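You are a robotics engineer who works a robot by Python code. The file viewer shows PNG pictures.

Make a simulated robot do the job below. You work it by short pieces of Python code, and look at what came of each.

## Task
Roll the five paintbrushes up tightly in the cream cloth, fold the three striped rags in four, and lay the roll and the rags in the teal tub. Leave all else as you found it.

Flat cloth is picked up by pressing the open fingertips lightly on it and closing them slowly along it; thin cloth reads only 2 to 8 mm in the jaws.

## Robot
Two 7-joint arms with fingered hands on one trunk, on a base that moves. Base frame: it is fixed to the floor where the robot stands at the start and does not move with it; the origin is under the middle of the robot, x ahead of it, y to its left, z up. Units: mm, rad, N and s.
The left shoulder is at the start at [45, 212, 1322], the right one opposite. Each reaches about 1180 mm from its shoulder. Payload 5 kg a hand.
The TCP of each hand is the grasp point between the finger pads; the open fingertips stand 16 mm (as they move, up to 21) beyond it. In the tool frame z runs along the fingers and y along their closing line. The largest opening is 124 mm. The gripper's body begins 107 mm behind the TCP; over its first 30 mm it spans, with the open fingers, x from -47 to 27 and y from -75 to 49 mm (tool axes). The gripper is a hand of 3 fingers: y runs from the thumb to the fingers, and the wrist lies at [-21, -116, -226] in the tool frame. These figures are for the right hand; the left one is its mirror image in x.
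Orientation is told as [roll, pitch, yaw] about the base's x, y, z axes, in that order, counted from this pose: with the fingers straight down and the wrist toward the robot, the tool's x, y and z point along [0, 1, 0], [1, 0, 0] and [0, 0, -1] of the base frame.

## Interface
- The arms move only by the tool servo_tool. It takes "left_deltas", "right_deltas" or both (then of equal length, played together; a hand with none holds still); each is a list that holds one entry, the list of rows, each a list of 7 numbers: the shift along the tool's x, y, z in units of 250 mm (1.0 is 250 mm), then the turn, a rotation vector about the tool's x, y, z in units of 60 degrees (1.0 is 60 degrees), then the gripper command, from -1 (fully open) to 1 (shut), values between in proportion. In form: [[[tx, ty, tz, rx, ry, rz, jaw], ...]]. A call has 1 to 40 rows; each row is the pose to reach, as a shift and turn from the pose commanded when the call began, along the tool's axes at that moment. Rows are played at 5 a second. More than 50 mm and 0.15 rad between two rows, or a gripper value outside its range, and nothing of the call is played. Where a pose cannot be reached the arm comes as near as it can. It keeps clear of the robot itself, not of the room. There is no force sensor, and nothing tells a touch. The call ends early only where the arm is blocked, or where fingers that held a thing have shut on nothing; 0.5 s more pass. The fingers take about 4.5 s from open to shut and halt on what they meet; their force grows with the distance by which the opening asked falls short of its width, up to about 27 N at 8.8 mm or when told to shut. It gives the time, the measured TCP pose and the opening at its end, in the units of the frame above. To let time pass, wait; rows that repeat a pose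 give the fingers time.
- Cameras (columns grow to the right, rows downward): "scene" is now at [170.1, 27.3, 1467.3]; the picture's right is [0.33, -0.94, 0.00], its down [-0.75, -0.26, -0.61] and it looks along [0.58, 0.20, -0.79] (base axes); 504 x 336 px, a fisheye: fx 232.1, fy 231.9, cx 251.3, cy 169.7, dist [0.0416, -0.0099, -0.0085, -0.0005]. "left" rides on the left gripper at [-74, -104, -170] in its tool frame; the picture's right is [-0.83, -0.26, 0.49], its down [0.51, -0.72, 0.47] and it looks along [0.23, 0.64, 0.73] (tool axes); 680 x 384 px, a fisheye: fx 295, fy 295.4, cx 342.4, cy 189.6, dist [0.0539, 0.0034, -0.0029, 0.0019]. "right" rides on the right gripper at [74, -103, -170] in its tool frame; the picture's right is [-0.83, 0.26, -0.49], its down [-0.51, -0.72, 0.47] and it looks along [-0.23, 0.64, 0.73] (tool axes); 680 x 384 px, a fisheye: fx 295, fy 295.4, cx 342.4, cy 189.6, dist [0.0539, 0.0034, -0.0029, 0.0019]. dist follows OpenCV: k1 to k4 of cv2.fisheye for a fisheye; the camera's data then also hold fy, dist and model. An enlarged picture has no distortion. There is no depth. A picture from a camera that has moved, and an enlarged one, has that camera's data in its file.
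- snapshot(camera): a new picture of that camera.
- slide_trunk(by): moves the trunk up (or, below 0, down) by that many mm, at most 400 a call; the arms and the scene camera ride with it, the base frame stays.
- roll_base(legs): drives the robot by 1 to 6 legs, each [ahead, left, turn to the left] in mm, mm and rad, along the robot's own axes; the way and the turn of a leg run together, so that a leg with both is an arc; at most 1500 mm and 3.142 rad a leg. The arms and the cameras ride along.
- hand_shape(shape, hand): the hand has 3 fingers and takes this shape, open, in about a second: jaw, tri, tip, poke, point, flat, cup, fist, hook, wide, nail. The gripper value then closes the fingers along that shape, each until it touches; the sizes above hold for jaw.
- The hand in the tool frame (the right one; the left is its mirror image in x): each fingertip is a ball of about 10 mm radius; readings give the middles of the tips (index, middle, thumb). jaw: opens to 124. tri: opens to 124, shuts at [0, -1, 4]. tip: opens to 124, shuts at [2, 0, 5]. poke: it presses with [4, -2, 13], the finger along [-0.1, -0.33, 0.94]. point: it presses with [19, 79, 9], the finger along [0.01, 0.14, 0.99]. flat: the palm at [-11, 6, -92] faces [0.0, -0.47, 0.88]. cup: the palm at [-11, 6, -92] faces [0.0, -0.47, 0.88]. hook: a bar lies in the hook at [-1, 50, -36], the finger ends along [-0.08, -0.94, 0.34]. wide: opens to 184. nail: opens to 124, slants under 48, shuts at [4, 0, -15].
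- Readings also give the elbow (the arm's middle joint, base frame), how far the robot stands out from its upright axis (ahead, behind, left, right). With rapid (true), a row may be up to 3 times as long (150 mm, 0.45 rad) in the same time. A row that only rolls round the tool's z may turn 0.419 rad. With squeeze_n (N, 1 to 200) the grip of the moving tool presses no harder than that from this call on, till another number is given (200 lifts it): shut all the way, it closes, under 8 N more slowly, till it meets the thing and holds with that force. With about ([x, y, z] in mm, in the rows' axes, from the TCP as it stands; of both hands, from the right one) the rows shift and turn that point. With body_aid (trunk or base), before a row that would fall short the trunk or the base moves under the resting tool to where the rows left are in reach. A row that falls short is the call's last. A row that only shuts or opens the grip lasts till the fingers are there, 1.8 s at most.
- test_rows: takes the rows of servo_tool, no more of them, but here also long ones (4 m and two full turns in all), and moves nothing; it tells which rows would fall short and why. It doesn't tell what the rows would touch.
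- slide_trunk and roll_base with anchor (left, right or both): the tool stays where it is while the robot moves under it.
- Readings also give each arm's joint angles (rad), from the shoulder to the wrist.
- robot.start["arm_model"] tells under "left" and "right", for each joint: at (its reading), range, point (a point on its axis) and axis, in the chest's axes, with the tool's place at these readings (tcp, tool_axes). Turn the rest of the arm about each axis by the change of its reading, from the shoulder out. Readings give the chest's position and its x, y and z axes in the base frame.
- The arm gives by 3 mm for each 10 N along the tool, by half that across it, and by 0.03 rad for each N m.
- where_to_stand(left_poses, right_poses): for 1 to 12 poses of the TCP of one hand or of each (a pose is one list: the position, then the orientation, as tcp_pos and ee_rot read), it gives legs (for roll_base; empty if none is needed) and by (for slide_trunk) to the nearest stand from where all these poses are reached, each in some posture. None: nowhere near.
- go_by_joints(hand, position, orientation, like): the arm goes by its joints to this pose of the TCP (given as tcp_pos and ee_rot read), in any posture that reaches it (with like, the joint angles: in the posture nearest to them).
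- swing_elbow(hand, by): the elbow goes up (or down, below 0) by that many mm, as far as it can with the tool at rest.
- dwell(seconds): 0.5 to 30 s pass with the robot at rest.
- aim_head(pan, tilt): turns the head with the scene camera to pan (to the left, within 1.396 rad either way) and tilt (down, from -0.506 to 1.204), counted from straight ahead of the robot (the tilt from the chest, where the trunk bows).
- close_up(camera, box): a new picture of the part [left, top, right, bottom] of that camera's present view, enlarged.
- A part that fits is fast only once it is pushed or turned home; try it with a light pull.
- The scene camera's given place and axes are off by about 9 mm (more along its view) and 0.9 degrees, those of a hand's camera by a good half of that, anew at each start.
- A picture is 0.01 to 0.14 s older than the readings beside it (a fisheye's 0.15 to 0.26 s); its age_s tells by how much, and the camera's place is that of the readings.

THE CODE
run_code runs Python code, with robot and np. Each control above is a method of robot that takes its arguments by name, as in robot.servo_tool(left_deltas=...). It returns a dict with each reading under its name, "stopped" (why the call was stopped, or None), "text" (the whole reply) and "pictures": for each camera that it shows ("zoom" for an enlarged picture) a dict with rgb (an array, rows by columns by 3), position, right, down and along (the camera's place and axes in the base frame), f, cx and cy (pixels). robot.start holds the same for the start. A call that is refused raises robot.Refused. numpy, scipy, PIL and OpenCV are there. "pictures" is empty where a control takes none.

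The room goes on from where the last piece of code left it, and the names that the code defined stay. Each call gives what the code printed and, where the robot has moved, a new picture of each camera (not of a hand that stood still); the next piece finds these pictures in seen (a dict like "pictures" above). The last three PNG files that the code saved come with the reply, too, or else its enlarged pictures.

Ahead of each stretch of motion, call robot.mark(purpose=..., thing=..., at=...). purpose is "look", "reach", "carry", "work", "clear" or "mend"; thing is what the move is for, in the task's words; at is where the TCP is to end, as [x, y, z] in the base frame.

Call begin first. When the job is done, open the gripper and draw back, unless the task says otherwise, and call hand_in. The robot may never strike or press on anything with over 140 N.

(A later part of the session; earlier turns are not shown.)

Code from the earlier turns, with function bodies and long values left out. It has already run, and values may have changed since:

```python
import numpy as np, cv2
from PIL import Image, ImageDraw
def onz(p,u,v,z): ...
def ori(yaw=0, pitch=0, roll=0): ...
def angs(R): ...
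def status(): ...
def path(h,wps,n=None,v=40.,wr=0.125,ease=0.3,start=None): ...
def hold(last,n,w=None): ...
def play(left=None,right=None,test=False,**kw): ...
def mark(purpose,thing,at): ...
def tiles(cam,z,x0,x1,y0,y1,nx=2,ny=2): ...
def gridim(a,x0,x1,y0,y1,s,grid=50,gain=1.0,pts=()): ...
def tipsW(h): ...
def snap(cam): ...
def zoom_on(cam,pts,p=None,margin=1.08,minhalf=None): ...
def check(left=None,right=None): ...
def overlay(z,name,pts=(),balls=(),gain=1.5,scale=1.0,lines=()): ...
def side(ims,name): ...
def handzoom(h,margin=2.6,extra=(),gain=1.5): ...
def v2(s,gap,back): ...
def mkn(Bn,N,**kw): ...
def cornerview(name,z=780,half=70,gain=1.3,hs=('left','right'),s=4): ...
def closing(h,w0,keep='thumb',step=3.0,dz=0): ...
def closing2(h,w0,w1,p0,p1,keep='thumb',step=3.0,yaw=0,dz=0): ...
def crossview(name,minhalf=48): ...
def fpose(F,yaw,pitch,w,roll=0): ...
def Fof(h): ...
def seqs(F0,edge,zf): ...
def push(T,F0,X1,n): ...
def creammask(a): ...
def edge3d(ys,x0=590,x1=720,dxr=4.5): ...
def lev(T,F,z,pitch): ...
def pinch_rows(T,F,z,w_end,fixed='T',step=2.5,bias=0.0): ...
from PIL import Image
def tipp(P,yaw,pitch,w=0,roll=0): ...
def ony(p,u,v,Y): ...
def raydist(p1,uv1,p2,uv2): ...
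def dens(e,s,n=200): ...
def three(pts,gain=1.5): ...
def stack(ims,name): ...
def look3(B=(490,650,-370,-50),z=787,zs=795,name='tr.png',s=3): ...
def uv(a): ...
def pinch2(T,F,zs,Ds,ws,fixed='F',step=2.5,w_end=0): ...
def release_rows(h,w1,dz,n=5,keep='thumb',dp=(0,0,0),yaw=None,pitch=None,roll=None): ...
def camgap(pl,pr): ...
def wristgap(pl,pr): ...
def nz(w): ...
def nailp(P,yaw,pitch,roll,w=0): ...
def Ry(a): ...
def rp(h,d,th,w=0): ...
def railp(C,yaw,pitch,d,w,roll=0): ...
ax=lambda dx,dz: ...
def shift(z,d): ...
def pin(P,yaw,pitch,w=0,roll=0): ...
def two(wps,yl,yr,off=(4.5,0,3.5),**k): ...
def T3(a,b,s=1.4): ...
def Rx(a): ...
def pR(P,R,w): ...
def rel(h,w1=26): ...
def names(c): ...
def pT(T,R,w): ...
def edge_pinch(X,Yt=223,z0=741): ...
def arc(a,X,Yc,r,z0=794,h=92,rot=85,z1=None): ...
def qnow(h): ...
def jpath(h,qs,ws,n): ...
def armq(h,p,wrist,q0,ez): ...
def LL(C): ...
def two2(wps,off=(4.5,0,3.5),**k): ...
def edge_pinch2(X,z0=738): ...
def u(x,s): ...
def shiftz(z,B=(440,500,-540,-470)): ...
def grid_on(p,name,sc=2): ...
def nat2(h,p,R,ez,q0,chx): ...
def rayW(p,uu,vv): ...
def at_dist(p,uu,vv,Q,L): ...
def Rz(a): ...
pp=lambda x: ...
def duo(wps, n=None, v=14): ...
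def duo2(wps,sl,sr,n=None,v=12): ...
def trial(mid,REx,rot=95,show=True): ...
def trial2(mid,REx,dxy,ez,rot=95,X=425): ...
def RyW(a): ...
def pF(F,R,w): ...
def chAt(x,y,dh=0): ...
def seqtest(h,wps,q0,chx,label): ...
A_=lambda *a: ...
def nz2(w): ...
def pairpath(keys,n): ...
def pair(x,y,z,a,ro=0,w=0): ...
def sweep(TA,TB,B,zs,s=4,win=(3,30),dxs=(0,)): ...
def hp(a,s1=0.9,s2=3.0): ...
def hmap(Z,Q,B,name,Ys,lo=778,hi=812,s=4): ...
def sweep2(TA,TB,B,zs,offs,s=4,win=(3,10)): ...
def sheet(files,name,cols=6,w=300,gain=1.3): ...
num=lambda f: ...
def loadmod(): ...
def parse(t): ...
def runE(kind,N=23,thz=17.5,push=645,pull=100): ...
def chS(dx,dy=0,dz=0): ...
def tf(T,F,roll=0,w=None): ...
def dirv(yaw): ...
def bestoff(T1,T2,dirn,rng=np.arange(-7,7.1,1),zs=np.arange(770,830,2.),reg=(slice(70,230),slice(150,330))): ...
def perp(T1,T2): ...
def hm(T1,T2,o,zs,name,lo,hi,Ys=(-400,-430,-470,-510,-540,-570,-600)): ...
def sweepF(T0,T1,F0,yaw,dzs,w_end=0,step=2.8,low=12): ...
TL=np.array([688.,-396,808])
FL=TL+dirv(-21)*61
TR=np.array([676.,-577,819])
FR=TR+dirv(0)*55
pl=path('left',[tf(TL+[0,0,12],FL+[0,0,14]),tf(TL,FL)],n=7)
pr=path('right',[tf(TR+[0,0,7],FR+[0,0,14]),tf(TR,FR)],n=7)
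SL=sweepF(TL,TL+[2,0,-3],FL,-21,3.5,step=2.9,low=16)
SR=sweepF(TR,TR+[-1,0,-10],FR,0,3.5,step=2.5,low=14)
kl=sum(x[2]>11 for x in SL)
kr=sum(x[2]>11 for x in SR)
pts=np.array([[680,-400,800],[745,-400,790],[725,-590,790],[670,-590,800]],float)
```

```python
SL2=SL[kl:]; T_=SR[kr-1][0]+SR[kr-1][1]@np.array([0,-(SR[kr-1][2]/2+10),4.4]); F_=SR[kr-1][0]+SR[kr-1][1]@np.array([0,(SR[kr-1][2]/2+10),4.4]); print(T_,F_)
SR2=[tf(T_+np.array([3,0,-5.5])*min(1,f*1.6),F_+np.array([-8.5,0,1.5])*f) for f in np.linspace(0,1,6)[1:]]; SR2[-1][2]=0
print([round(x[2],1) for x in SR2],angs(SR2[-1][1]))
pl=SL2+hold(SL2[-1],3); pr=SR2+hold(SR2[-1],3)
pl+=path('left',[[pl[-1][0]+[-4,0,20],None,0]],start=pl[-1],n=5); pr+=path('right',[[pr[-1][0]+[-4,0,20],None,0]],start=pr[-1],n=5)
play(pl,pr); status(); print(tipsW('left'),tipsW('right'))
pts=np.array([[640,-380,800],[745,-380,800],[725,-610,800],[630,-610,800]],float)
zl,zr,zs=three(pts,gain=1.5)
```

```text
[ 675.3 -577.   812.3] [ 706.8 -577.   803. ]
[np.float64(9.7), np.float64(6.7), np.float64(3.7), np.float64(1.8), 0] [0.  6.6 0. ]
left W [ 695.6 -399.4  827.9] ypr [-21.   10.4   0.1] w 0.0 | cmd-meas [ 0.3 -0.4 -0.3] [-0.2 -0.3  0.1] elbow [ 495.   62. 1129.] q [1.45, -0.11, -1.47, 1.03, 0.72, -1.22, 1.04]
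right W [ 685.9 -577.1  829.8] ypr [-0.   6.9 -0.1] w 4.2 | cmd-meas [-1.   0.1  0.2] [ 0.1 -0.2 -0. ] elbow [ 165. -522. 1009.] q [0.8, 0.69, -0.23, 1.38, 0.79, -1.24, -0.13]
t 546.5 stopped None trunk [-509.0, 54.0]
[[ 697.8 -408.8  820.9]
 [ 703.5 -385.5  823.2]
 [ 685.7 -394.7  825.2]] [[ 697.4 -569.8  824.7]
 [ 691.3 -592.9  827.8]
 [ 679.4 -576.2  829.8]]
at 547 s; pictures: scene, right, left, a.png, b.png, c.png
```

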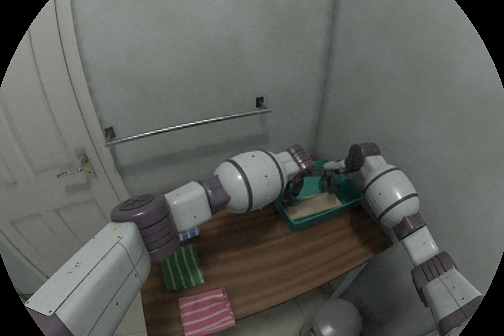

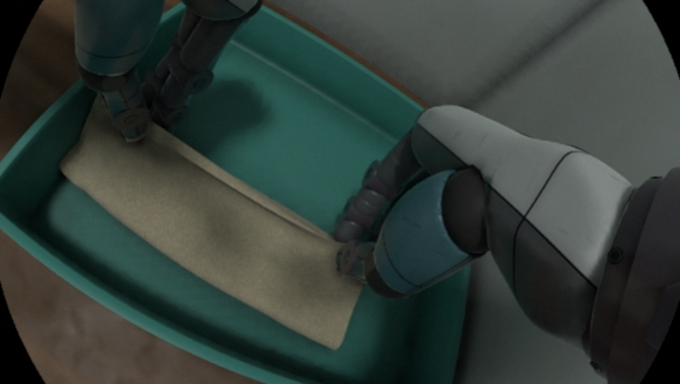

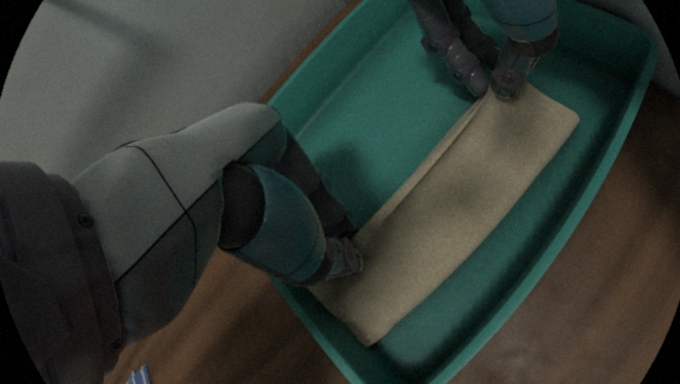

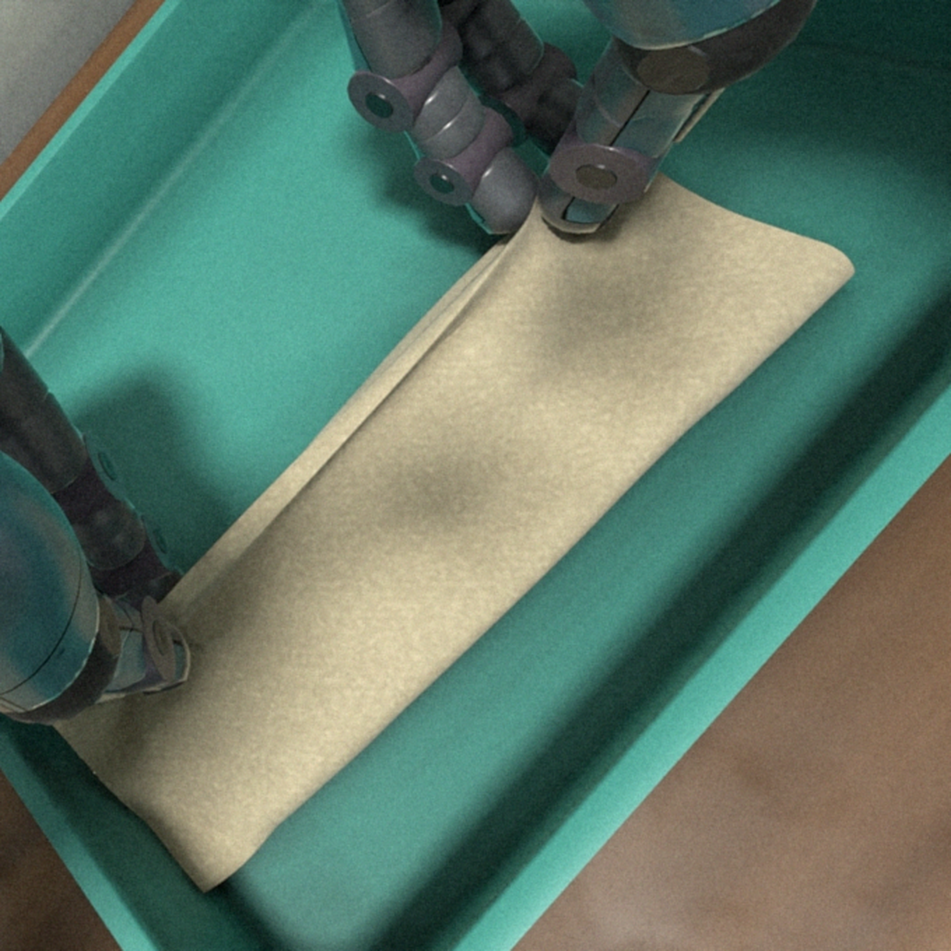

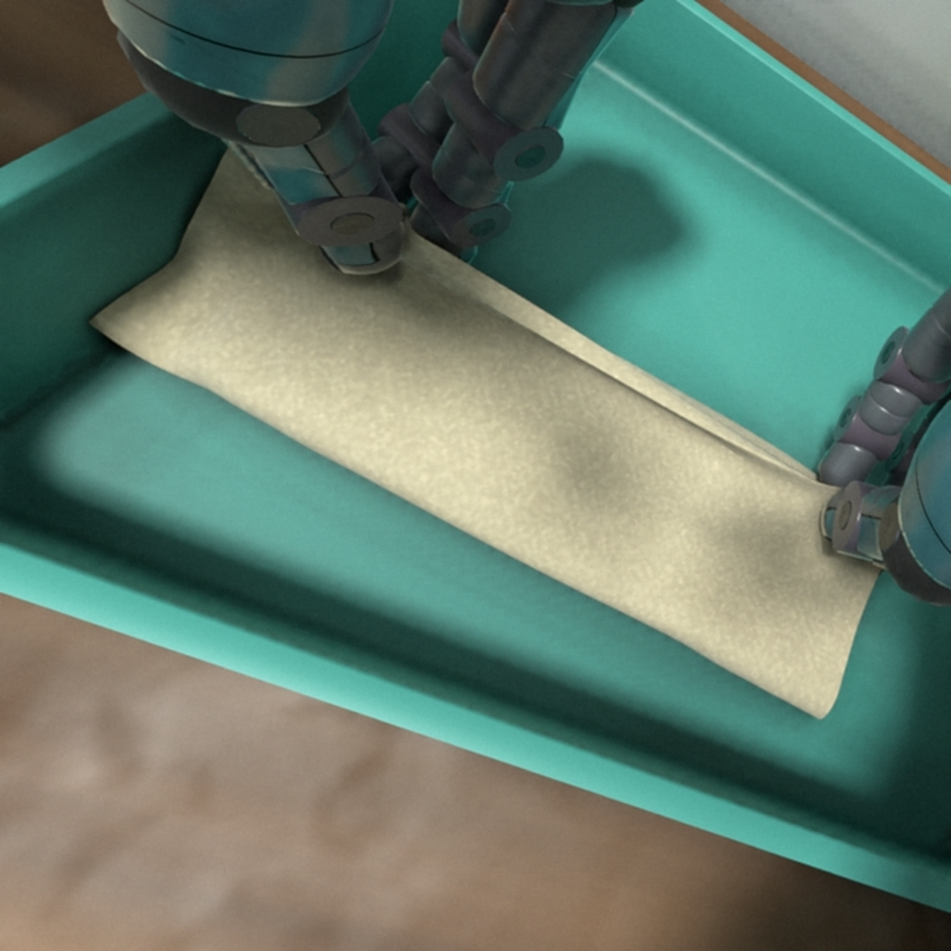

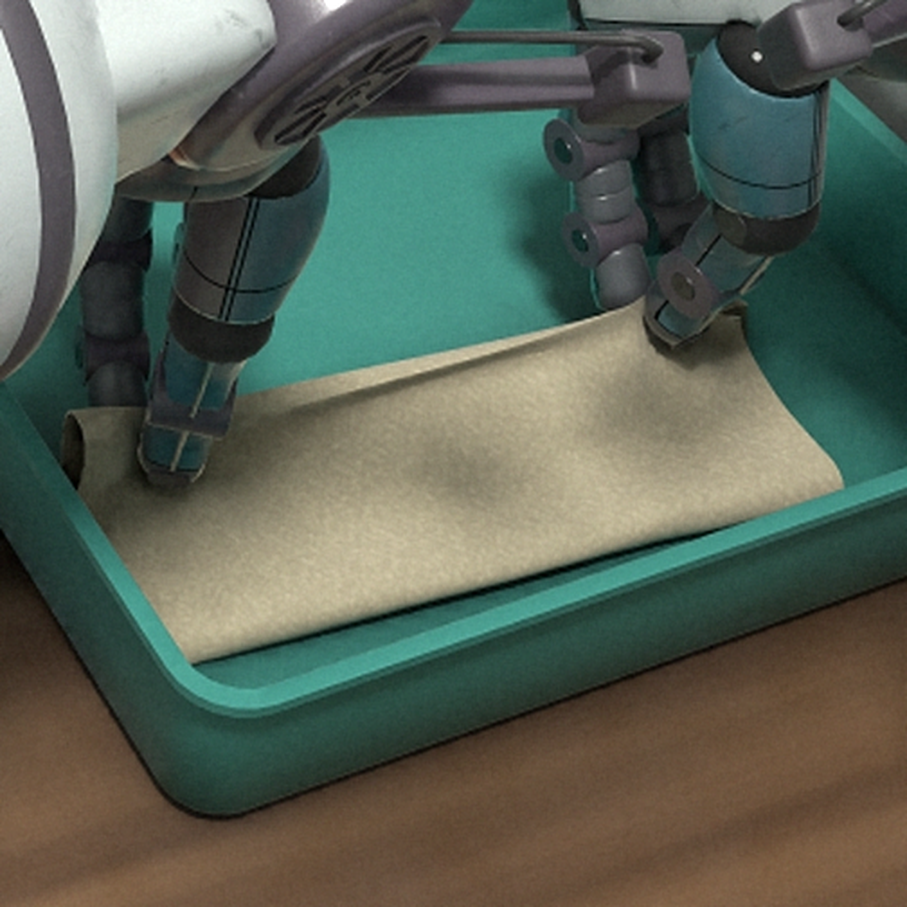

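```python
RL=ori(-21,5); RR=ori(0,5)
pl=path('left',[[np.array([672,-402,858.]),RL,0],[np.array([632,-404,878.]),RL,0]],n=10); pr=path('right',[[np.array([660,-580,860.]),RR,0],[np.array([619,-582,880.]),RR,0]],n=10)
check(pl,pr); print(camgap(pl,pr))
mark('mend','loosened cream cloth: open its top layer',pr[-1][0])
play(pl,pr); status()
pts=np.array([[610,-370,800],[760,-370,790],[740,-620,790],[600,-620,800],[620,-400,880],[620,-590,880]],float)
zl,zr,zs=three(pts,gain=1.5)
```

```text
left rows 10 err 0.2 0.001 elbow min [ 496.   66. 1129.] max [ 506.   91. 1133.] end [ 506.   91. 1132.] margin [1.5, 0.3, 1.07, 1.02, 2.15, 0.65, 1.76]
right rows 10 err 0.2 0.0 elbow min [  94. -553. 1009.] max [ 161. -524. 1018.] end [  94. -553. 1018.] margin [1.79, 1.1, 2.34, 0.89, 2.0, 0.72, 2.88]
60.87655151560221
left W [ 631.6 -404.   877.8] ypr [-21.    4.9   0.1] w 0.0 | cmd-meas [ 0.4 -0.   0.2] [-0.1  0.2 -0. ] elbow [ 506.   91. 1131.] q [1.47, -0.05, -1.5, 1.34, 0.61, -1.36, 1.24]
right W [ 619.8 -581.5  879.2] ypr [ 0.2  5.2 -0. ] w 4.2 | cmd-meas [-0.8 -0.5  0.8] [ 0.  -0.2 -0.2] elbow [  96. -553. 1018.] q [0.65, 0.8, -0.12, 1.62, 0.87, -1.29, -0.06]
t 549.0 stopped None trunk [-509.0, 54.0]
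at 550 s; pictures: scene, right, left, a.png, b.png, c.png
```

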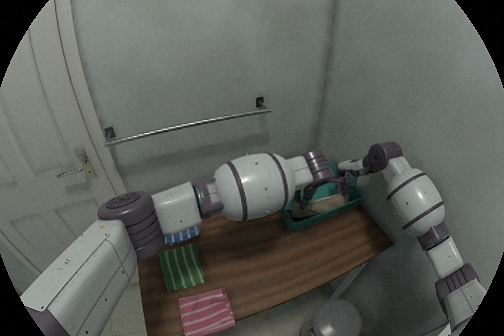

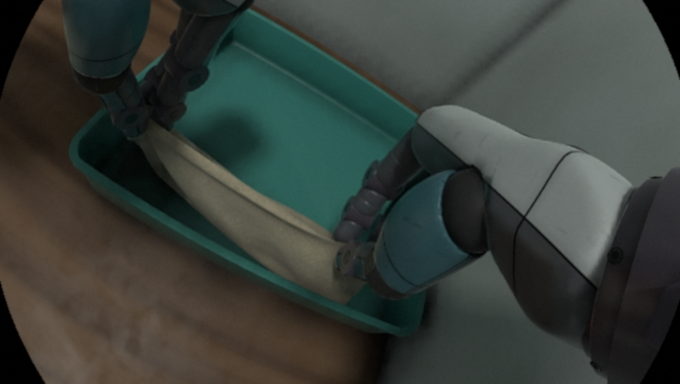

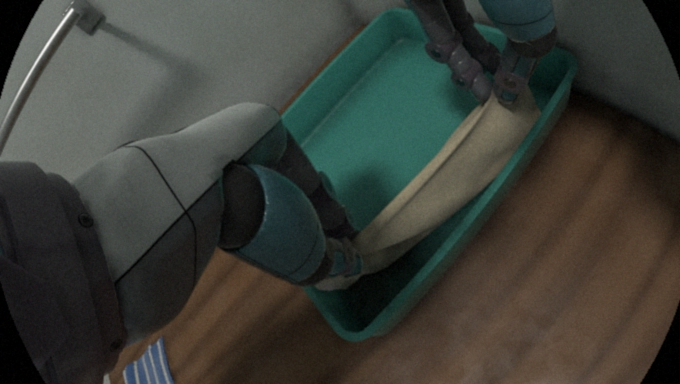

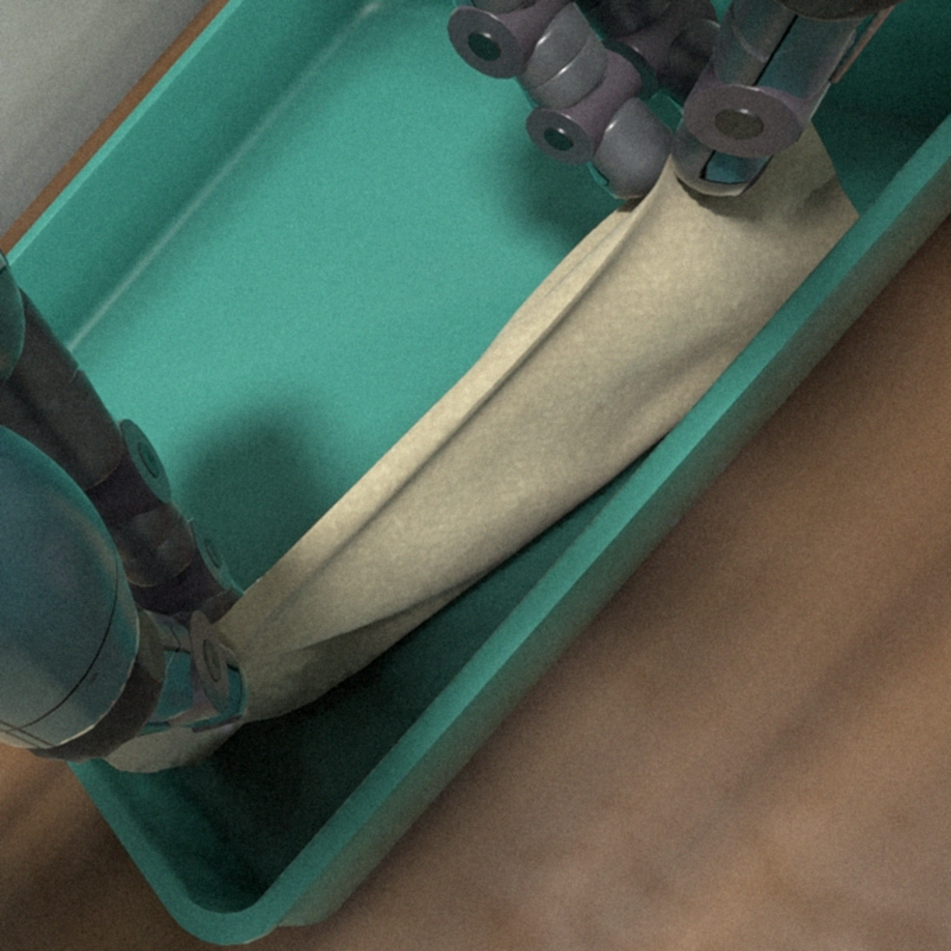

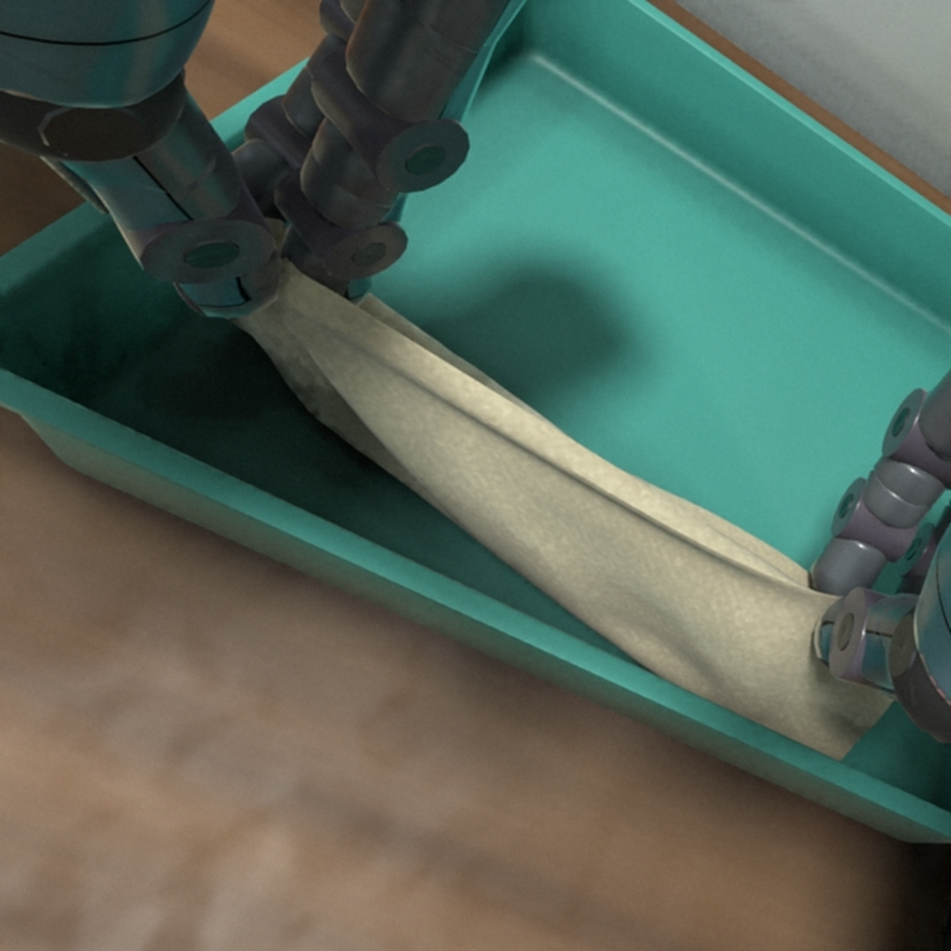

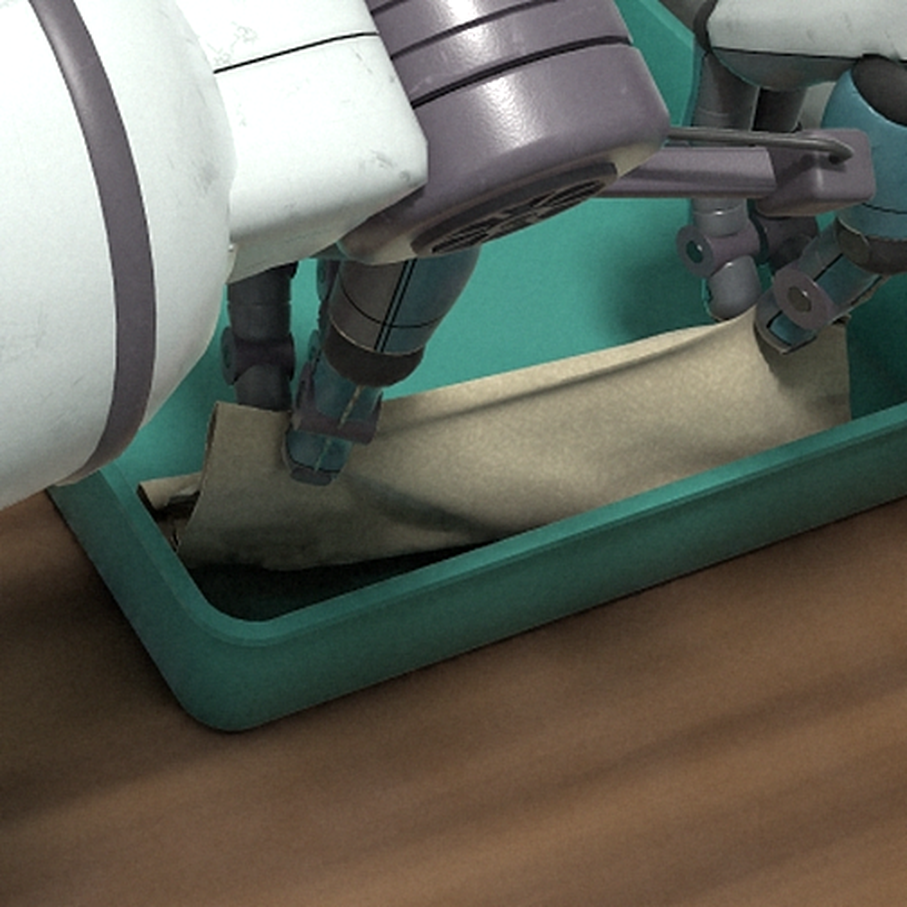

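```python
z1=zoom_on('scene',[[650,-365,830]],minhalf=13); overlay(z1,'c.png',gain=1.7,scale=1.8)
z2=zoom_on('right',[[660,-400,800],[700,-450,790],[632,-404,878]],margin=1.2); overlay(z2,'b.png',gain=1.9,scale=1.4)
z3=zoom_on('left',[[660,-400,800],[700,-450,790],[632,-370,878]],margin=1.2); overlay(z3,'a.png',gain=2.2,scale=1.4)
```

```text
at 555 s; pictures: c.png, b.png, a.png
```

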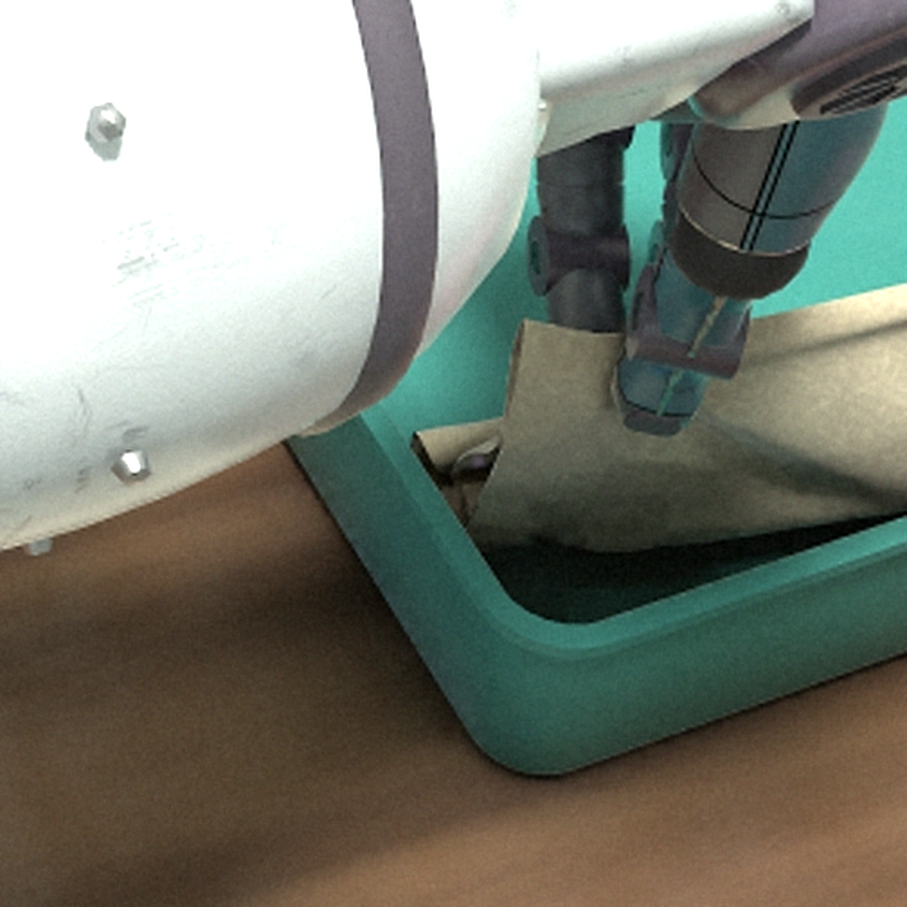

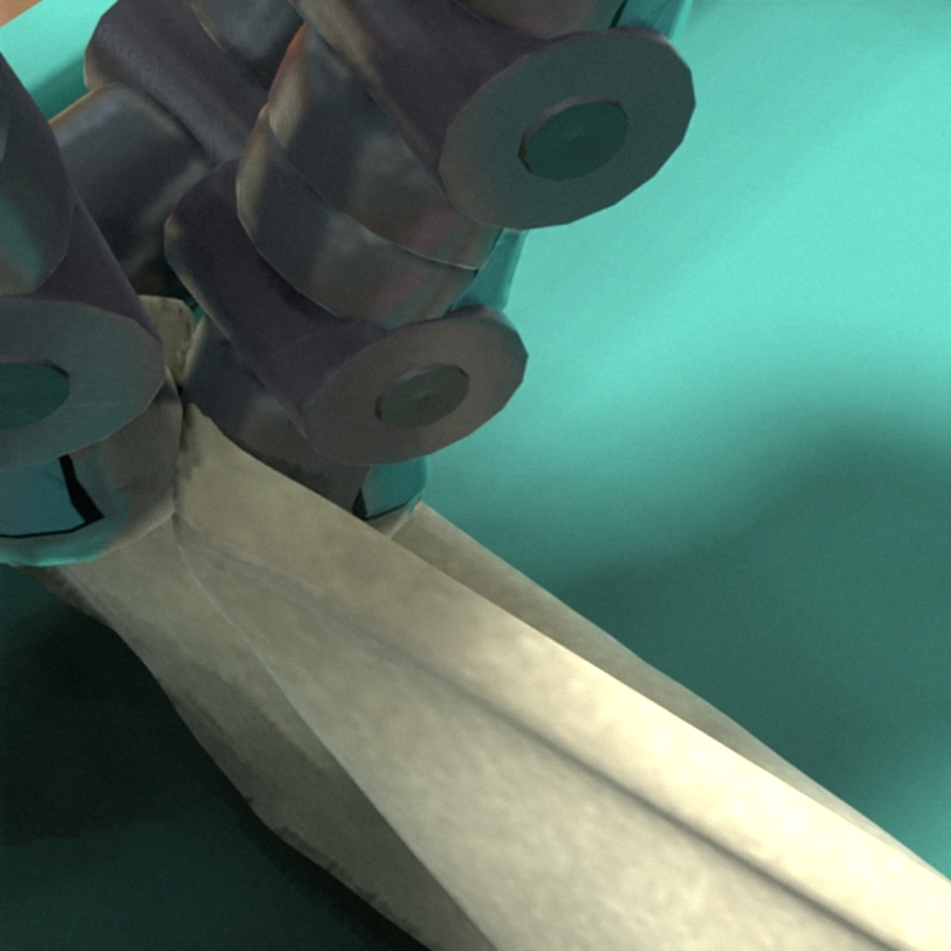

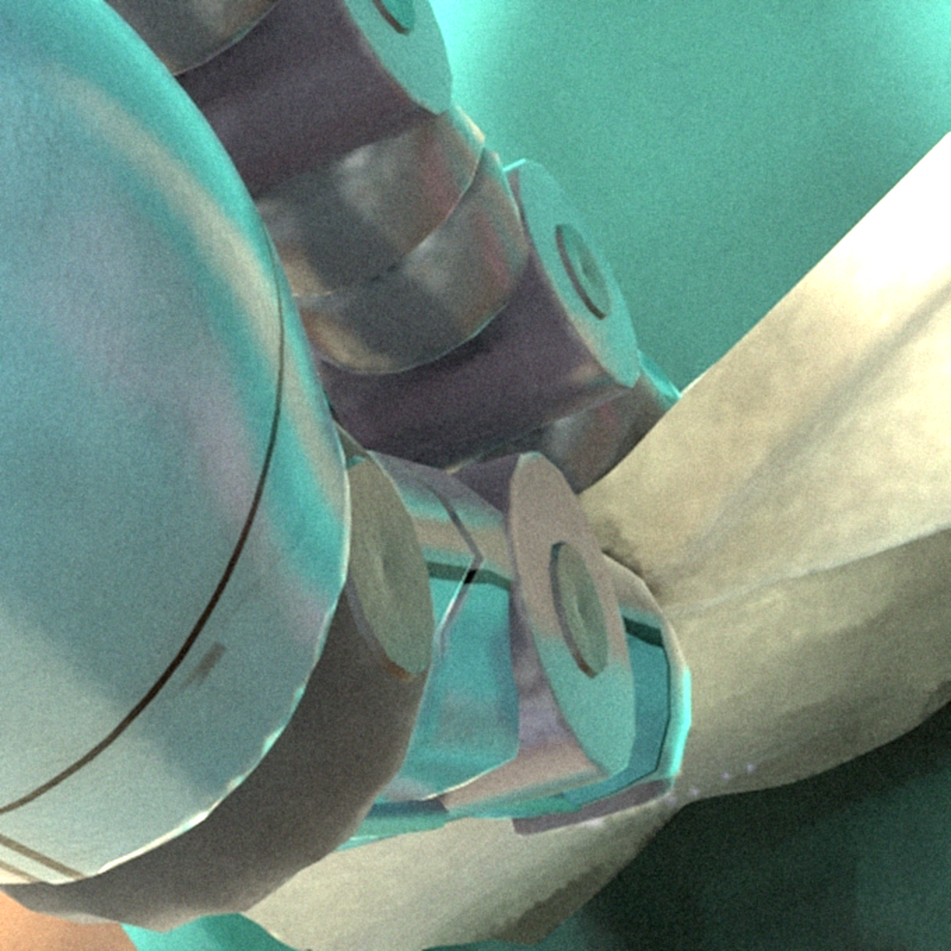

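```python
for nm,z_,px,sc in (('inner fold corner',z1,(415,435),1.8),('inner fold right',z1,(500,420),1.8),('foot',z1,(600,552),1.8),('foot l',z1,(478,540),1.8),('top corner',z1,(525,321),1.8),('tub corner',z1,(565,625),1.8)):
    print(nm,[onz(z_,u(px[0],sc),u(px[1],sc),zz).round() for zz in (790,800,810,838,875)])
for nm,px in (('far thing',(420,503)),('far thing2',(820,790)),('foot',(270,830))):
    print(nm,[onz(z2,u(px[0],1.4),u(px[1],1.4),zz).round() for zz in (790,800,810,838,860)])
print(snap('right')['position'],snap('left')['position'])
```

```text
inner fold corner [array([ 686., -377.,  790.]), array([ 679., -372.,  800.]), array([ 672., -368.,  810.]), array([ 652., -354.,  838.]), array([ 625., -336.,  875.])]
inner fold right [array([ 683., -401.,  790.]), array([ 676., -396.,  800.]), array([ 669., -390.,  810.]), array([ 649., -376.,  838.]), array([ 622., -356.,  875.])]
foot [array([ 635., -404.,  790.]), array([ 629., -398.,  800.]), array([ 623., -393.,  810.]), array([ 605., -378.,  838.]), array([ 581., -359.,  875.])]
foot l [array([ 650., -376.,  790.]), array([ 643., -371.,  800.]), array([ 636., -367.,  810.]), array([ 618., -353.,  838.]), array([ 593., -335.,  875.])]
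top corner [array([ 711., -424.,  790.]), array([ 704., -418.,  800.]), array([ 696., -413.,  810.]), array([ 675., -397.,  838.]), array([ 647., -377.,  875.])]
tub corner [array([ 619., -384.,  790.]), array([ 612., -379.,  800.]), array([ 606., -374.,  810.]), array([ 589., -360.,  838.]), array([ 566., -342.,  875.])]
far thing [array([ 684., -391.,  790.]), array([ 678., -396.,  800.]), array([ 672., -400.,  810.]), array([ 657., -412.,  838.]), array([ 644., -421.,  860.])]
far thing2 [array([ 675., -455.,  790.]), array([ 670., -457.,  800.]), array([ 664., -459.,  810.]), array([ 649., -464.,  838.]), array([ 638., -468.,  860.])]
foot [array([ 633., -407.,  790.]), array([ 629., -410.,  800.]), array([ 626., -414.,  810.]), array([ 615., -425.,  838.]), array([ 607., -433.,  860.])]
[ 533.  -505.2 1056.5] [ 522.  -438.4 1059.1]
at 558 s; pictures: none, as the robot has not moved
```

```python
pl=path('left',[[np.array([580,-404,861.]),RL,0]],n=6); pr=path('right',[[np.array([574,-582,863.]),RR,0]],n=6)
check(pl,pr)
mark('mend','loosened cream cloth: open its top layer',pr[-1][0])
play(pl,pr); status()
pts=np.array([[590,-360,800],[720,-360,790],[710,-630,790],[590,-630,800]],float)
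zl,zr,zs=three(pts,gain=1.6)
```

```text
left rows 6 err 0.1 0.0 elbow min [ 498.   91. 1114.] max [ 505.   93. 1130.] end [ 498.   93. 1114.] margin [1.51, 0.35, 1.04, 1.08, 2.25, 0.59, 1.68]
right rows 6 err 0.2 0.0 elbow min [  45. -559. 1016.] max [  89. -554. 1017.] end [  45. -559. 1016.] margin [1.65, 1.21, 2.46, 0.81, 1.97, 0.72, 2.95]
left W [ 580.  -403.6  860.9] ypr [-21.    4.9   0.1] w 0.0 | cmd-meas [-0.  -0.4  0.1] [-0.1  0.2 -0. ] elbow [ 499.   93. 1115.] q [1.43, -0.05, -1.53, 1.43, 0.57, -1.41, 1.32]
right W [ 574.7 -582.6  863.1] ypr [ 0.2  5.2 -0. ] w 4.2 | cmd-meas [-0.7  0.6 -0.1] [ 0.  -0.2 -0.2] elbow [  47. -560. 1016.] q [0.51, 0.84, -0.05, 1.7, 0.89, -1.25, -0.04]
t 560.1 stopped None trunk [-509.0, 54.0]
at 561 s; pictures: scene, right, left, a.png, b.png, c.png
```

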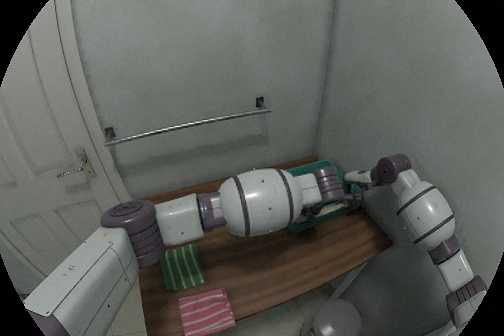

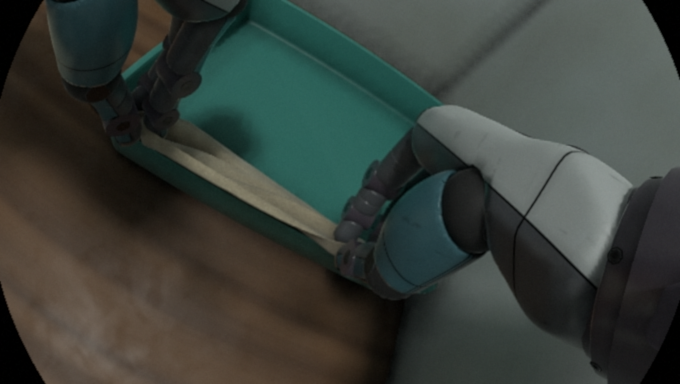

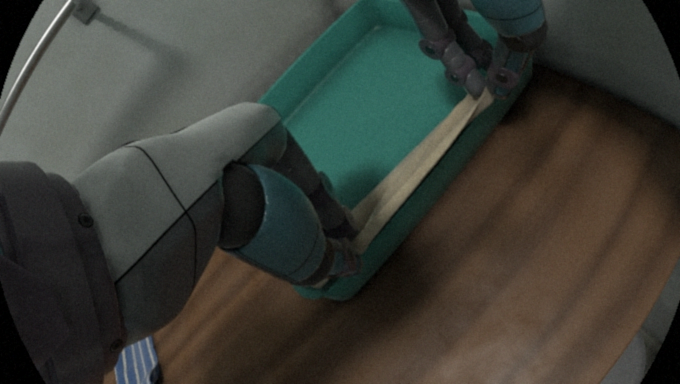

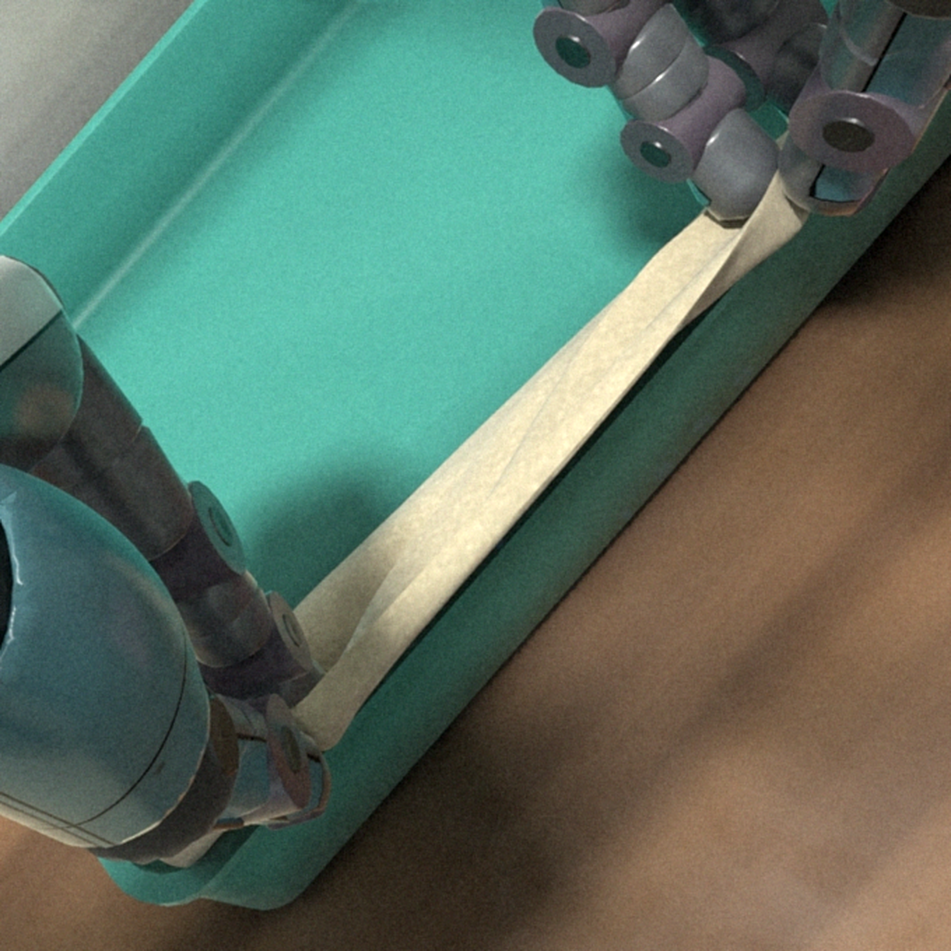

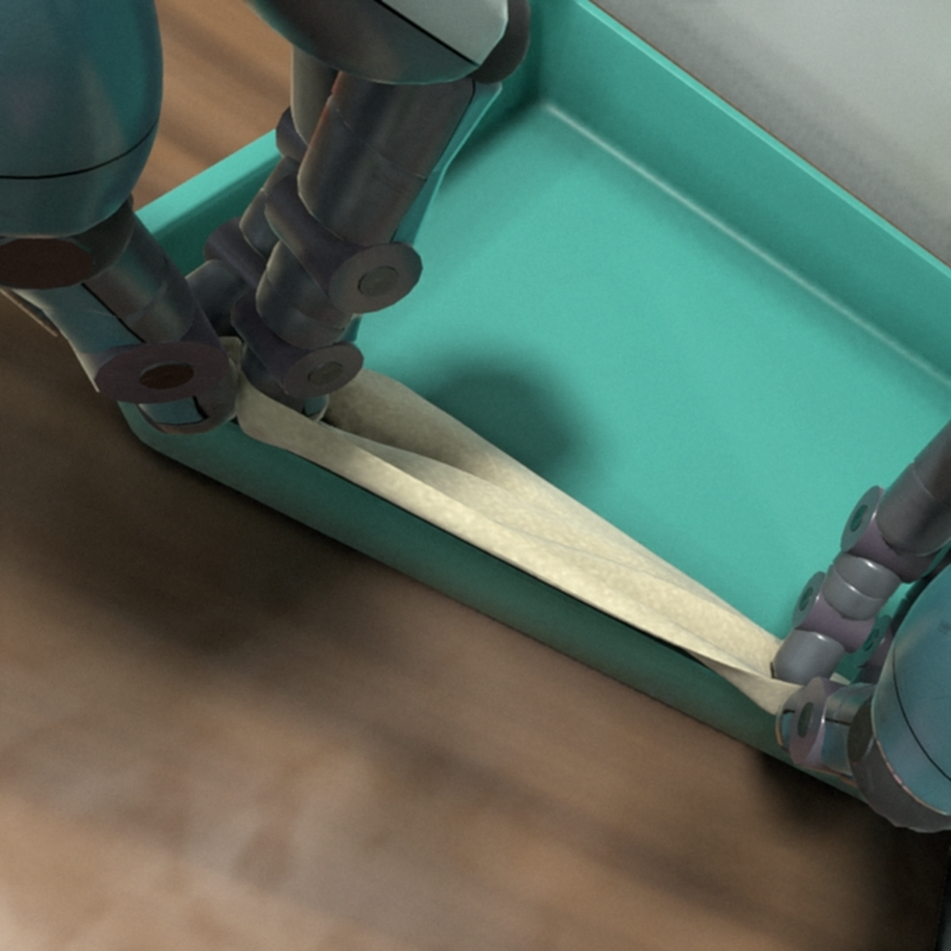

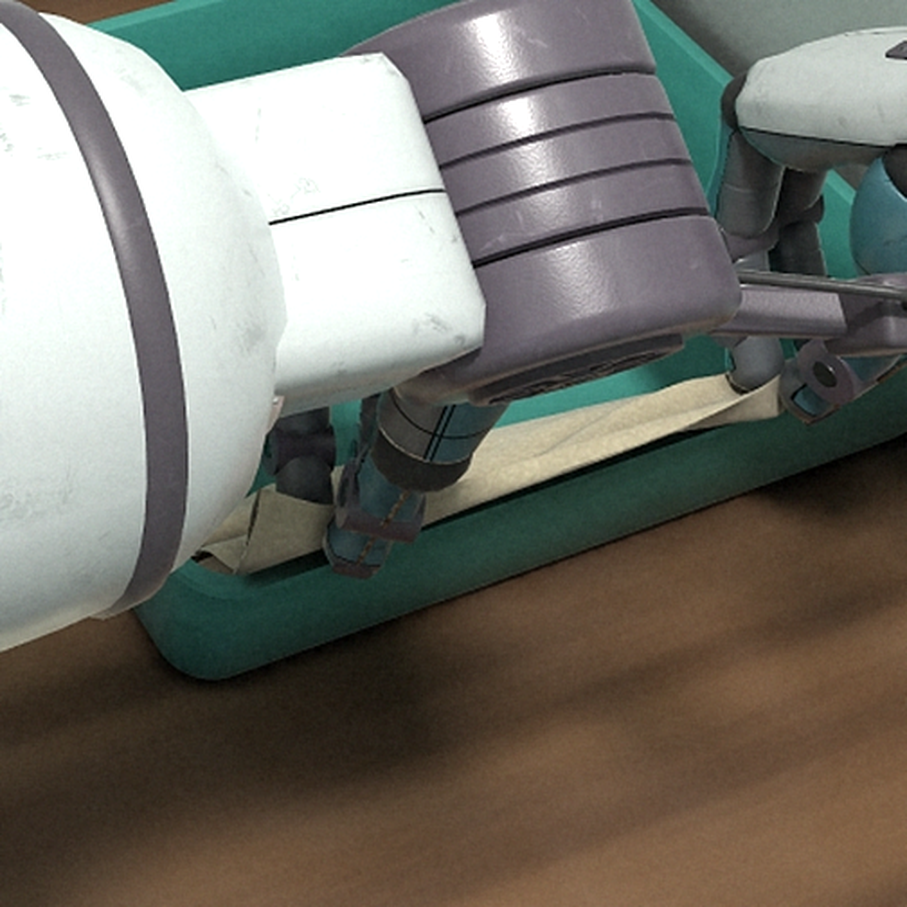

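```python
B=(560,700,-610,-380)
T1=tiles('right',825,*B,1,3); T2=tiles('left',825,*B,1,3)
n_=perp(T1,T2); zs=np.arange(765,870,1.0)
offs=[tuple(n_*d) for d in np.arange(-4,0.1,0.5)]
C=sweep2(T1,T2,B,zs,offs,s=4,win=(2.5,12)); print(np.round(C.max(0)[:,220:400,250:700].mean((1,2))*100))
C=C.max(1); Z=zs[C.argmax(0)]; Q=C.max(0)
import matplotlib
```

```text
[15. 22. 38. 30. 20. 18. 18. 19. 20.]
Traceback (most recent call last):
  File "code280", line 7, in <module>
    import matplotlib
ModuleNotFoundError: No module named 'matplotlib'
at 563 s; pictures: 1680_zoom.png, 1681_zoom.png, 1682_zoom.png
```

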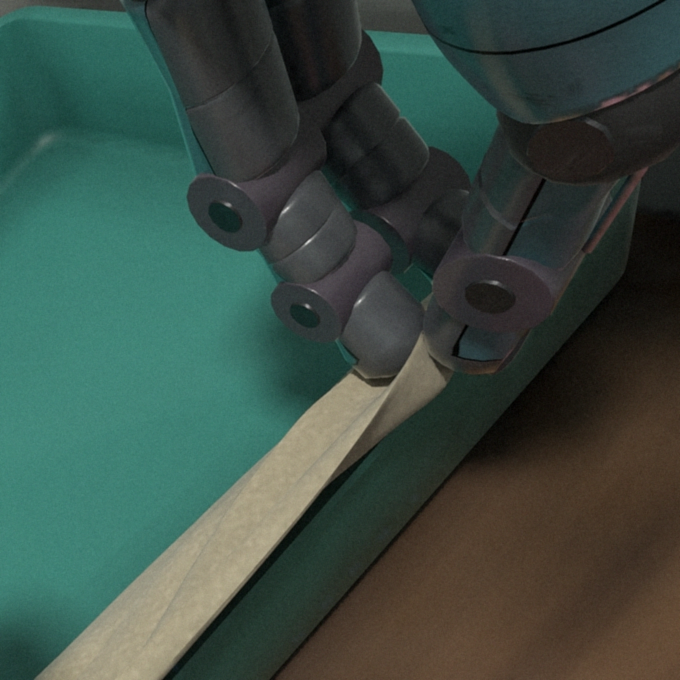

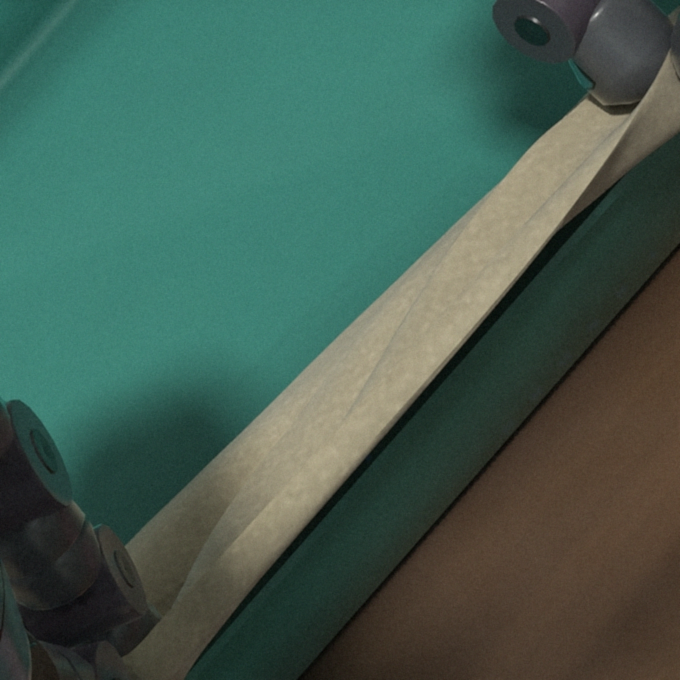

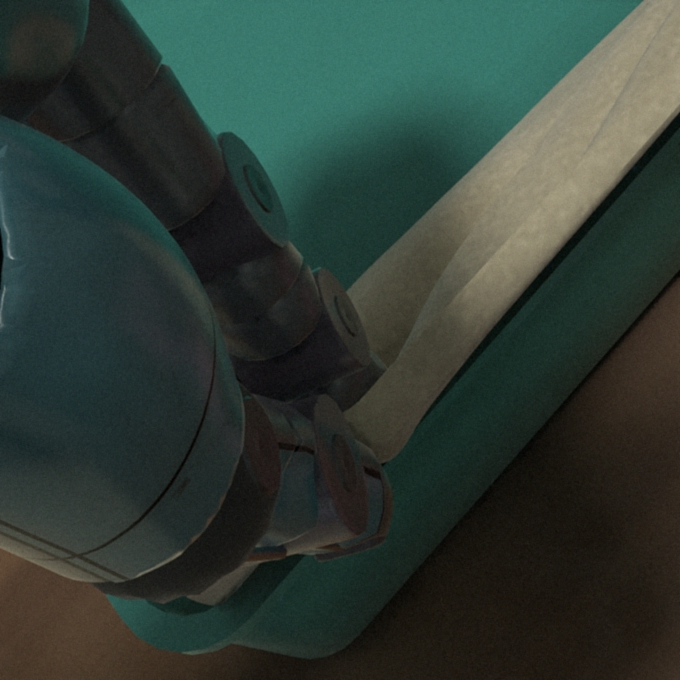

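```python
status()
zs=np.arange(765,870,1.0)
C=sweep2(T1,T2,B,zs,[tuple(n_*d) for d in (-3.2,-2.9,-2.6)],s=4,win=(2.5,12)).max(1); Z=zs[C.argmax(0)]; Q=C.max(0)
def hmap2(Z,Q,B,name,Ys,lo,hi,s=4,k=6,thr=0.35):
    colr=cv2.applyColorMap(np.uint8(np.clip((Z-lo)/(hi-lo),0,1)*255),cv2.COLORMAP_TURBO)[...,::-1].copy(); colr[Q<thr]=0
    a=gridim(colr,*B,s,grid=20); H=int((hi-lo)*k)
    im=Image.new('RGB',(a.width,H),(255,255,255)); d=ImageDraw.Draw(im)
    for x in range(int(B[0]//10*10),B[1],10): d.line([(x-B[0])*k,0,(x-B[0])*k,H],fill=(220,220,220)); d.text(((x-B[0])*k+2,H-14),str(x),fill=0)
    for z in range(lo,hi,10): d.line([0,H-(z-lo)*k,a.width,H-(z-lo)*k],fill=(220,220,220)); d.text((2,H-10-(z-lo)*k),str(z),fill=0)
    cs=[(255,0,0),(255,140,0),(0,160,0),(0,160,200),(0,0,255),(160,0,200),(0,0,0)]
    for m_,(Y,c_) in enumerate(zip(Ys,cs)):
        j=int((B[3]-Y)*s); d.text((40+60*m_,3),str(Y),fill=c_)
        for i in range(Z.shape[0]):
            if Q[i,j]>thr: x=(B[1]-i/s-B[0])*k; y=H-(Z[i,j]-lo)*k; d.ellipse([x-1.5,y-1.5,x+1.5,y+1.5],fill=c_)
    stack([a,im],name)
hmap2(Z,Q,B,'s.png',[-425,-445,-465,-490,-515,-540,-560],770,870)
```

```text
left W [ 580.  -403.6  860.9] ypr [-21.    4.9   0.1] w 0.0 | cmd-meas [-0.  -0.4  0.1] [-0.1  0.2 -0. ] elbow [ 499.   93. 1115.] q [1.43, -0.05, -1.53, 1.43, 0.57, -1.41, 1.32]
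right W [ 574.7 -582.6  863.1] ypr [ 0.2  5.2 -0. ] w 4.2 | cmd-meas [-0.7  0.6 -0.1] [ 0.  -0.2 -0.2] elbow [  47. -560. 1016.] q [0.51, 0.84, -0.05, 1.7, 0.89, -1.25, -0.04]
t 560.1 stopped None trunk [-509.0, 54.0]
at 563 s; pictures: s.png
```

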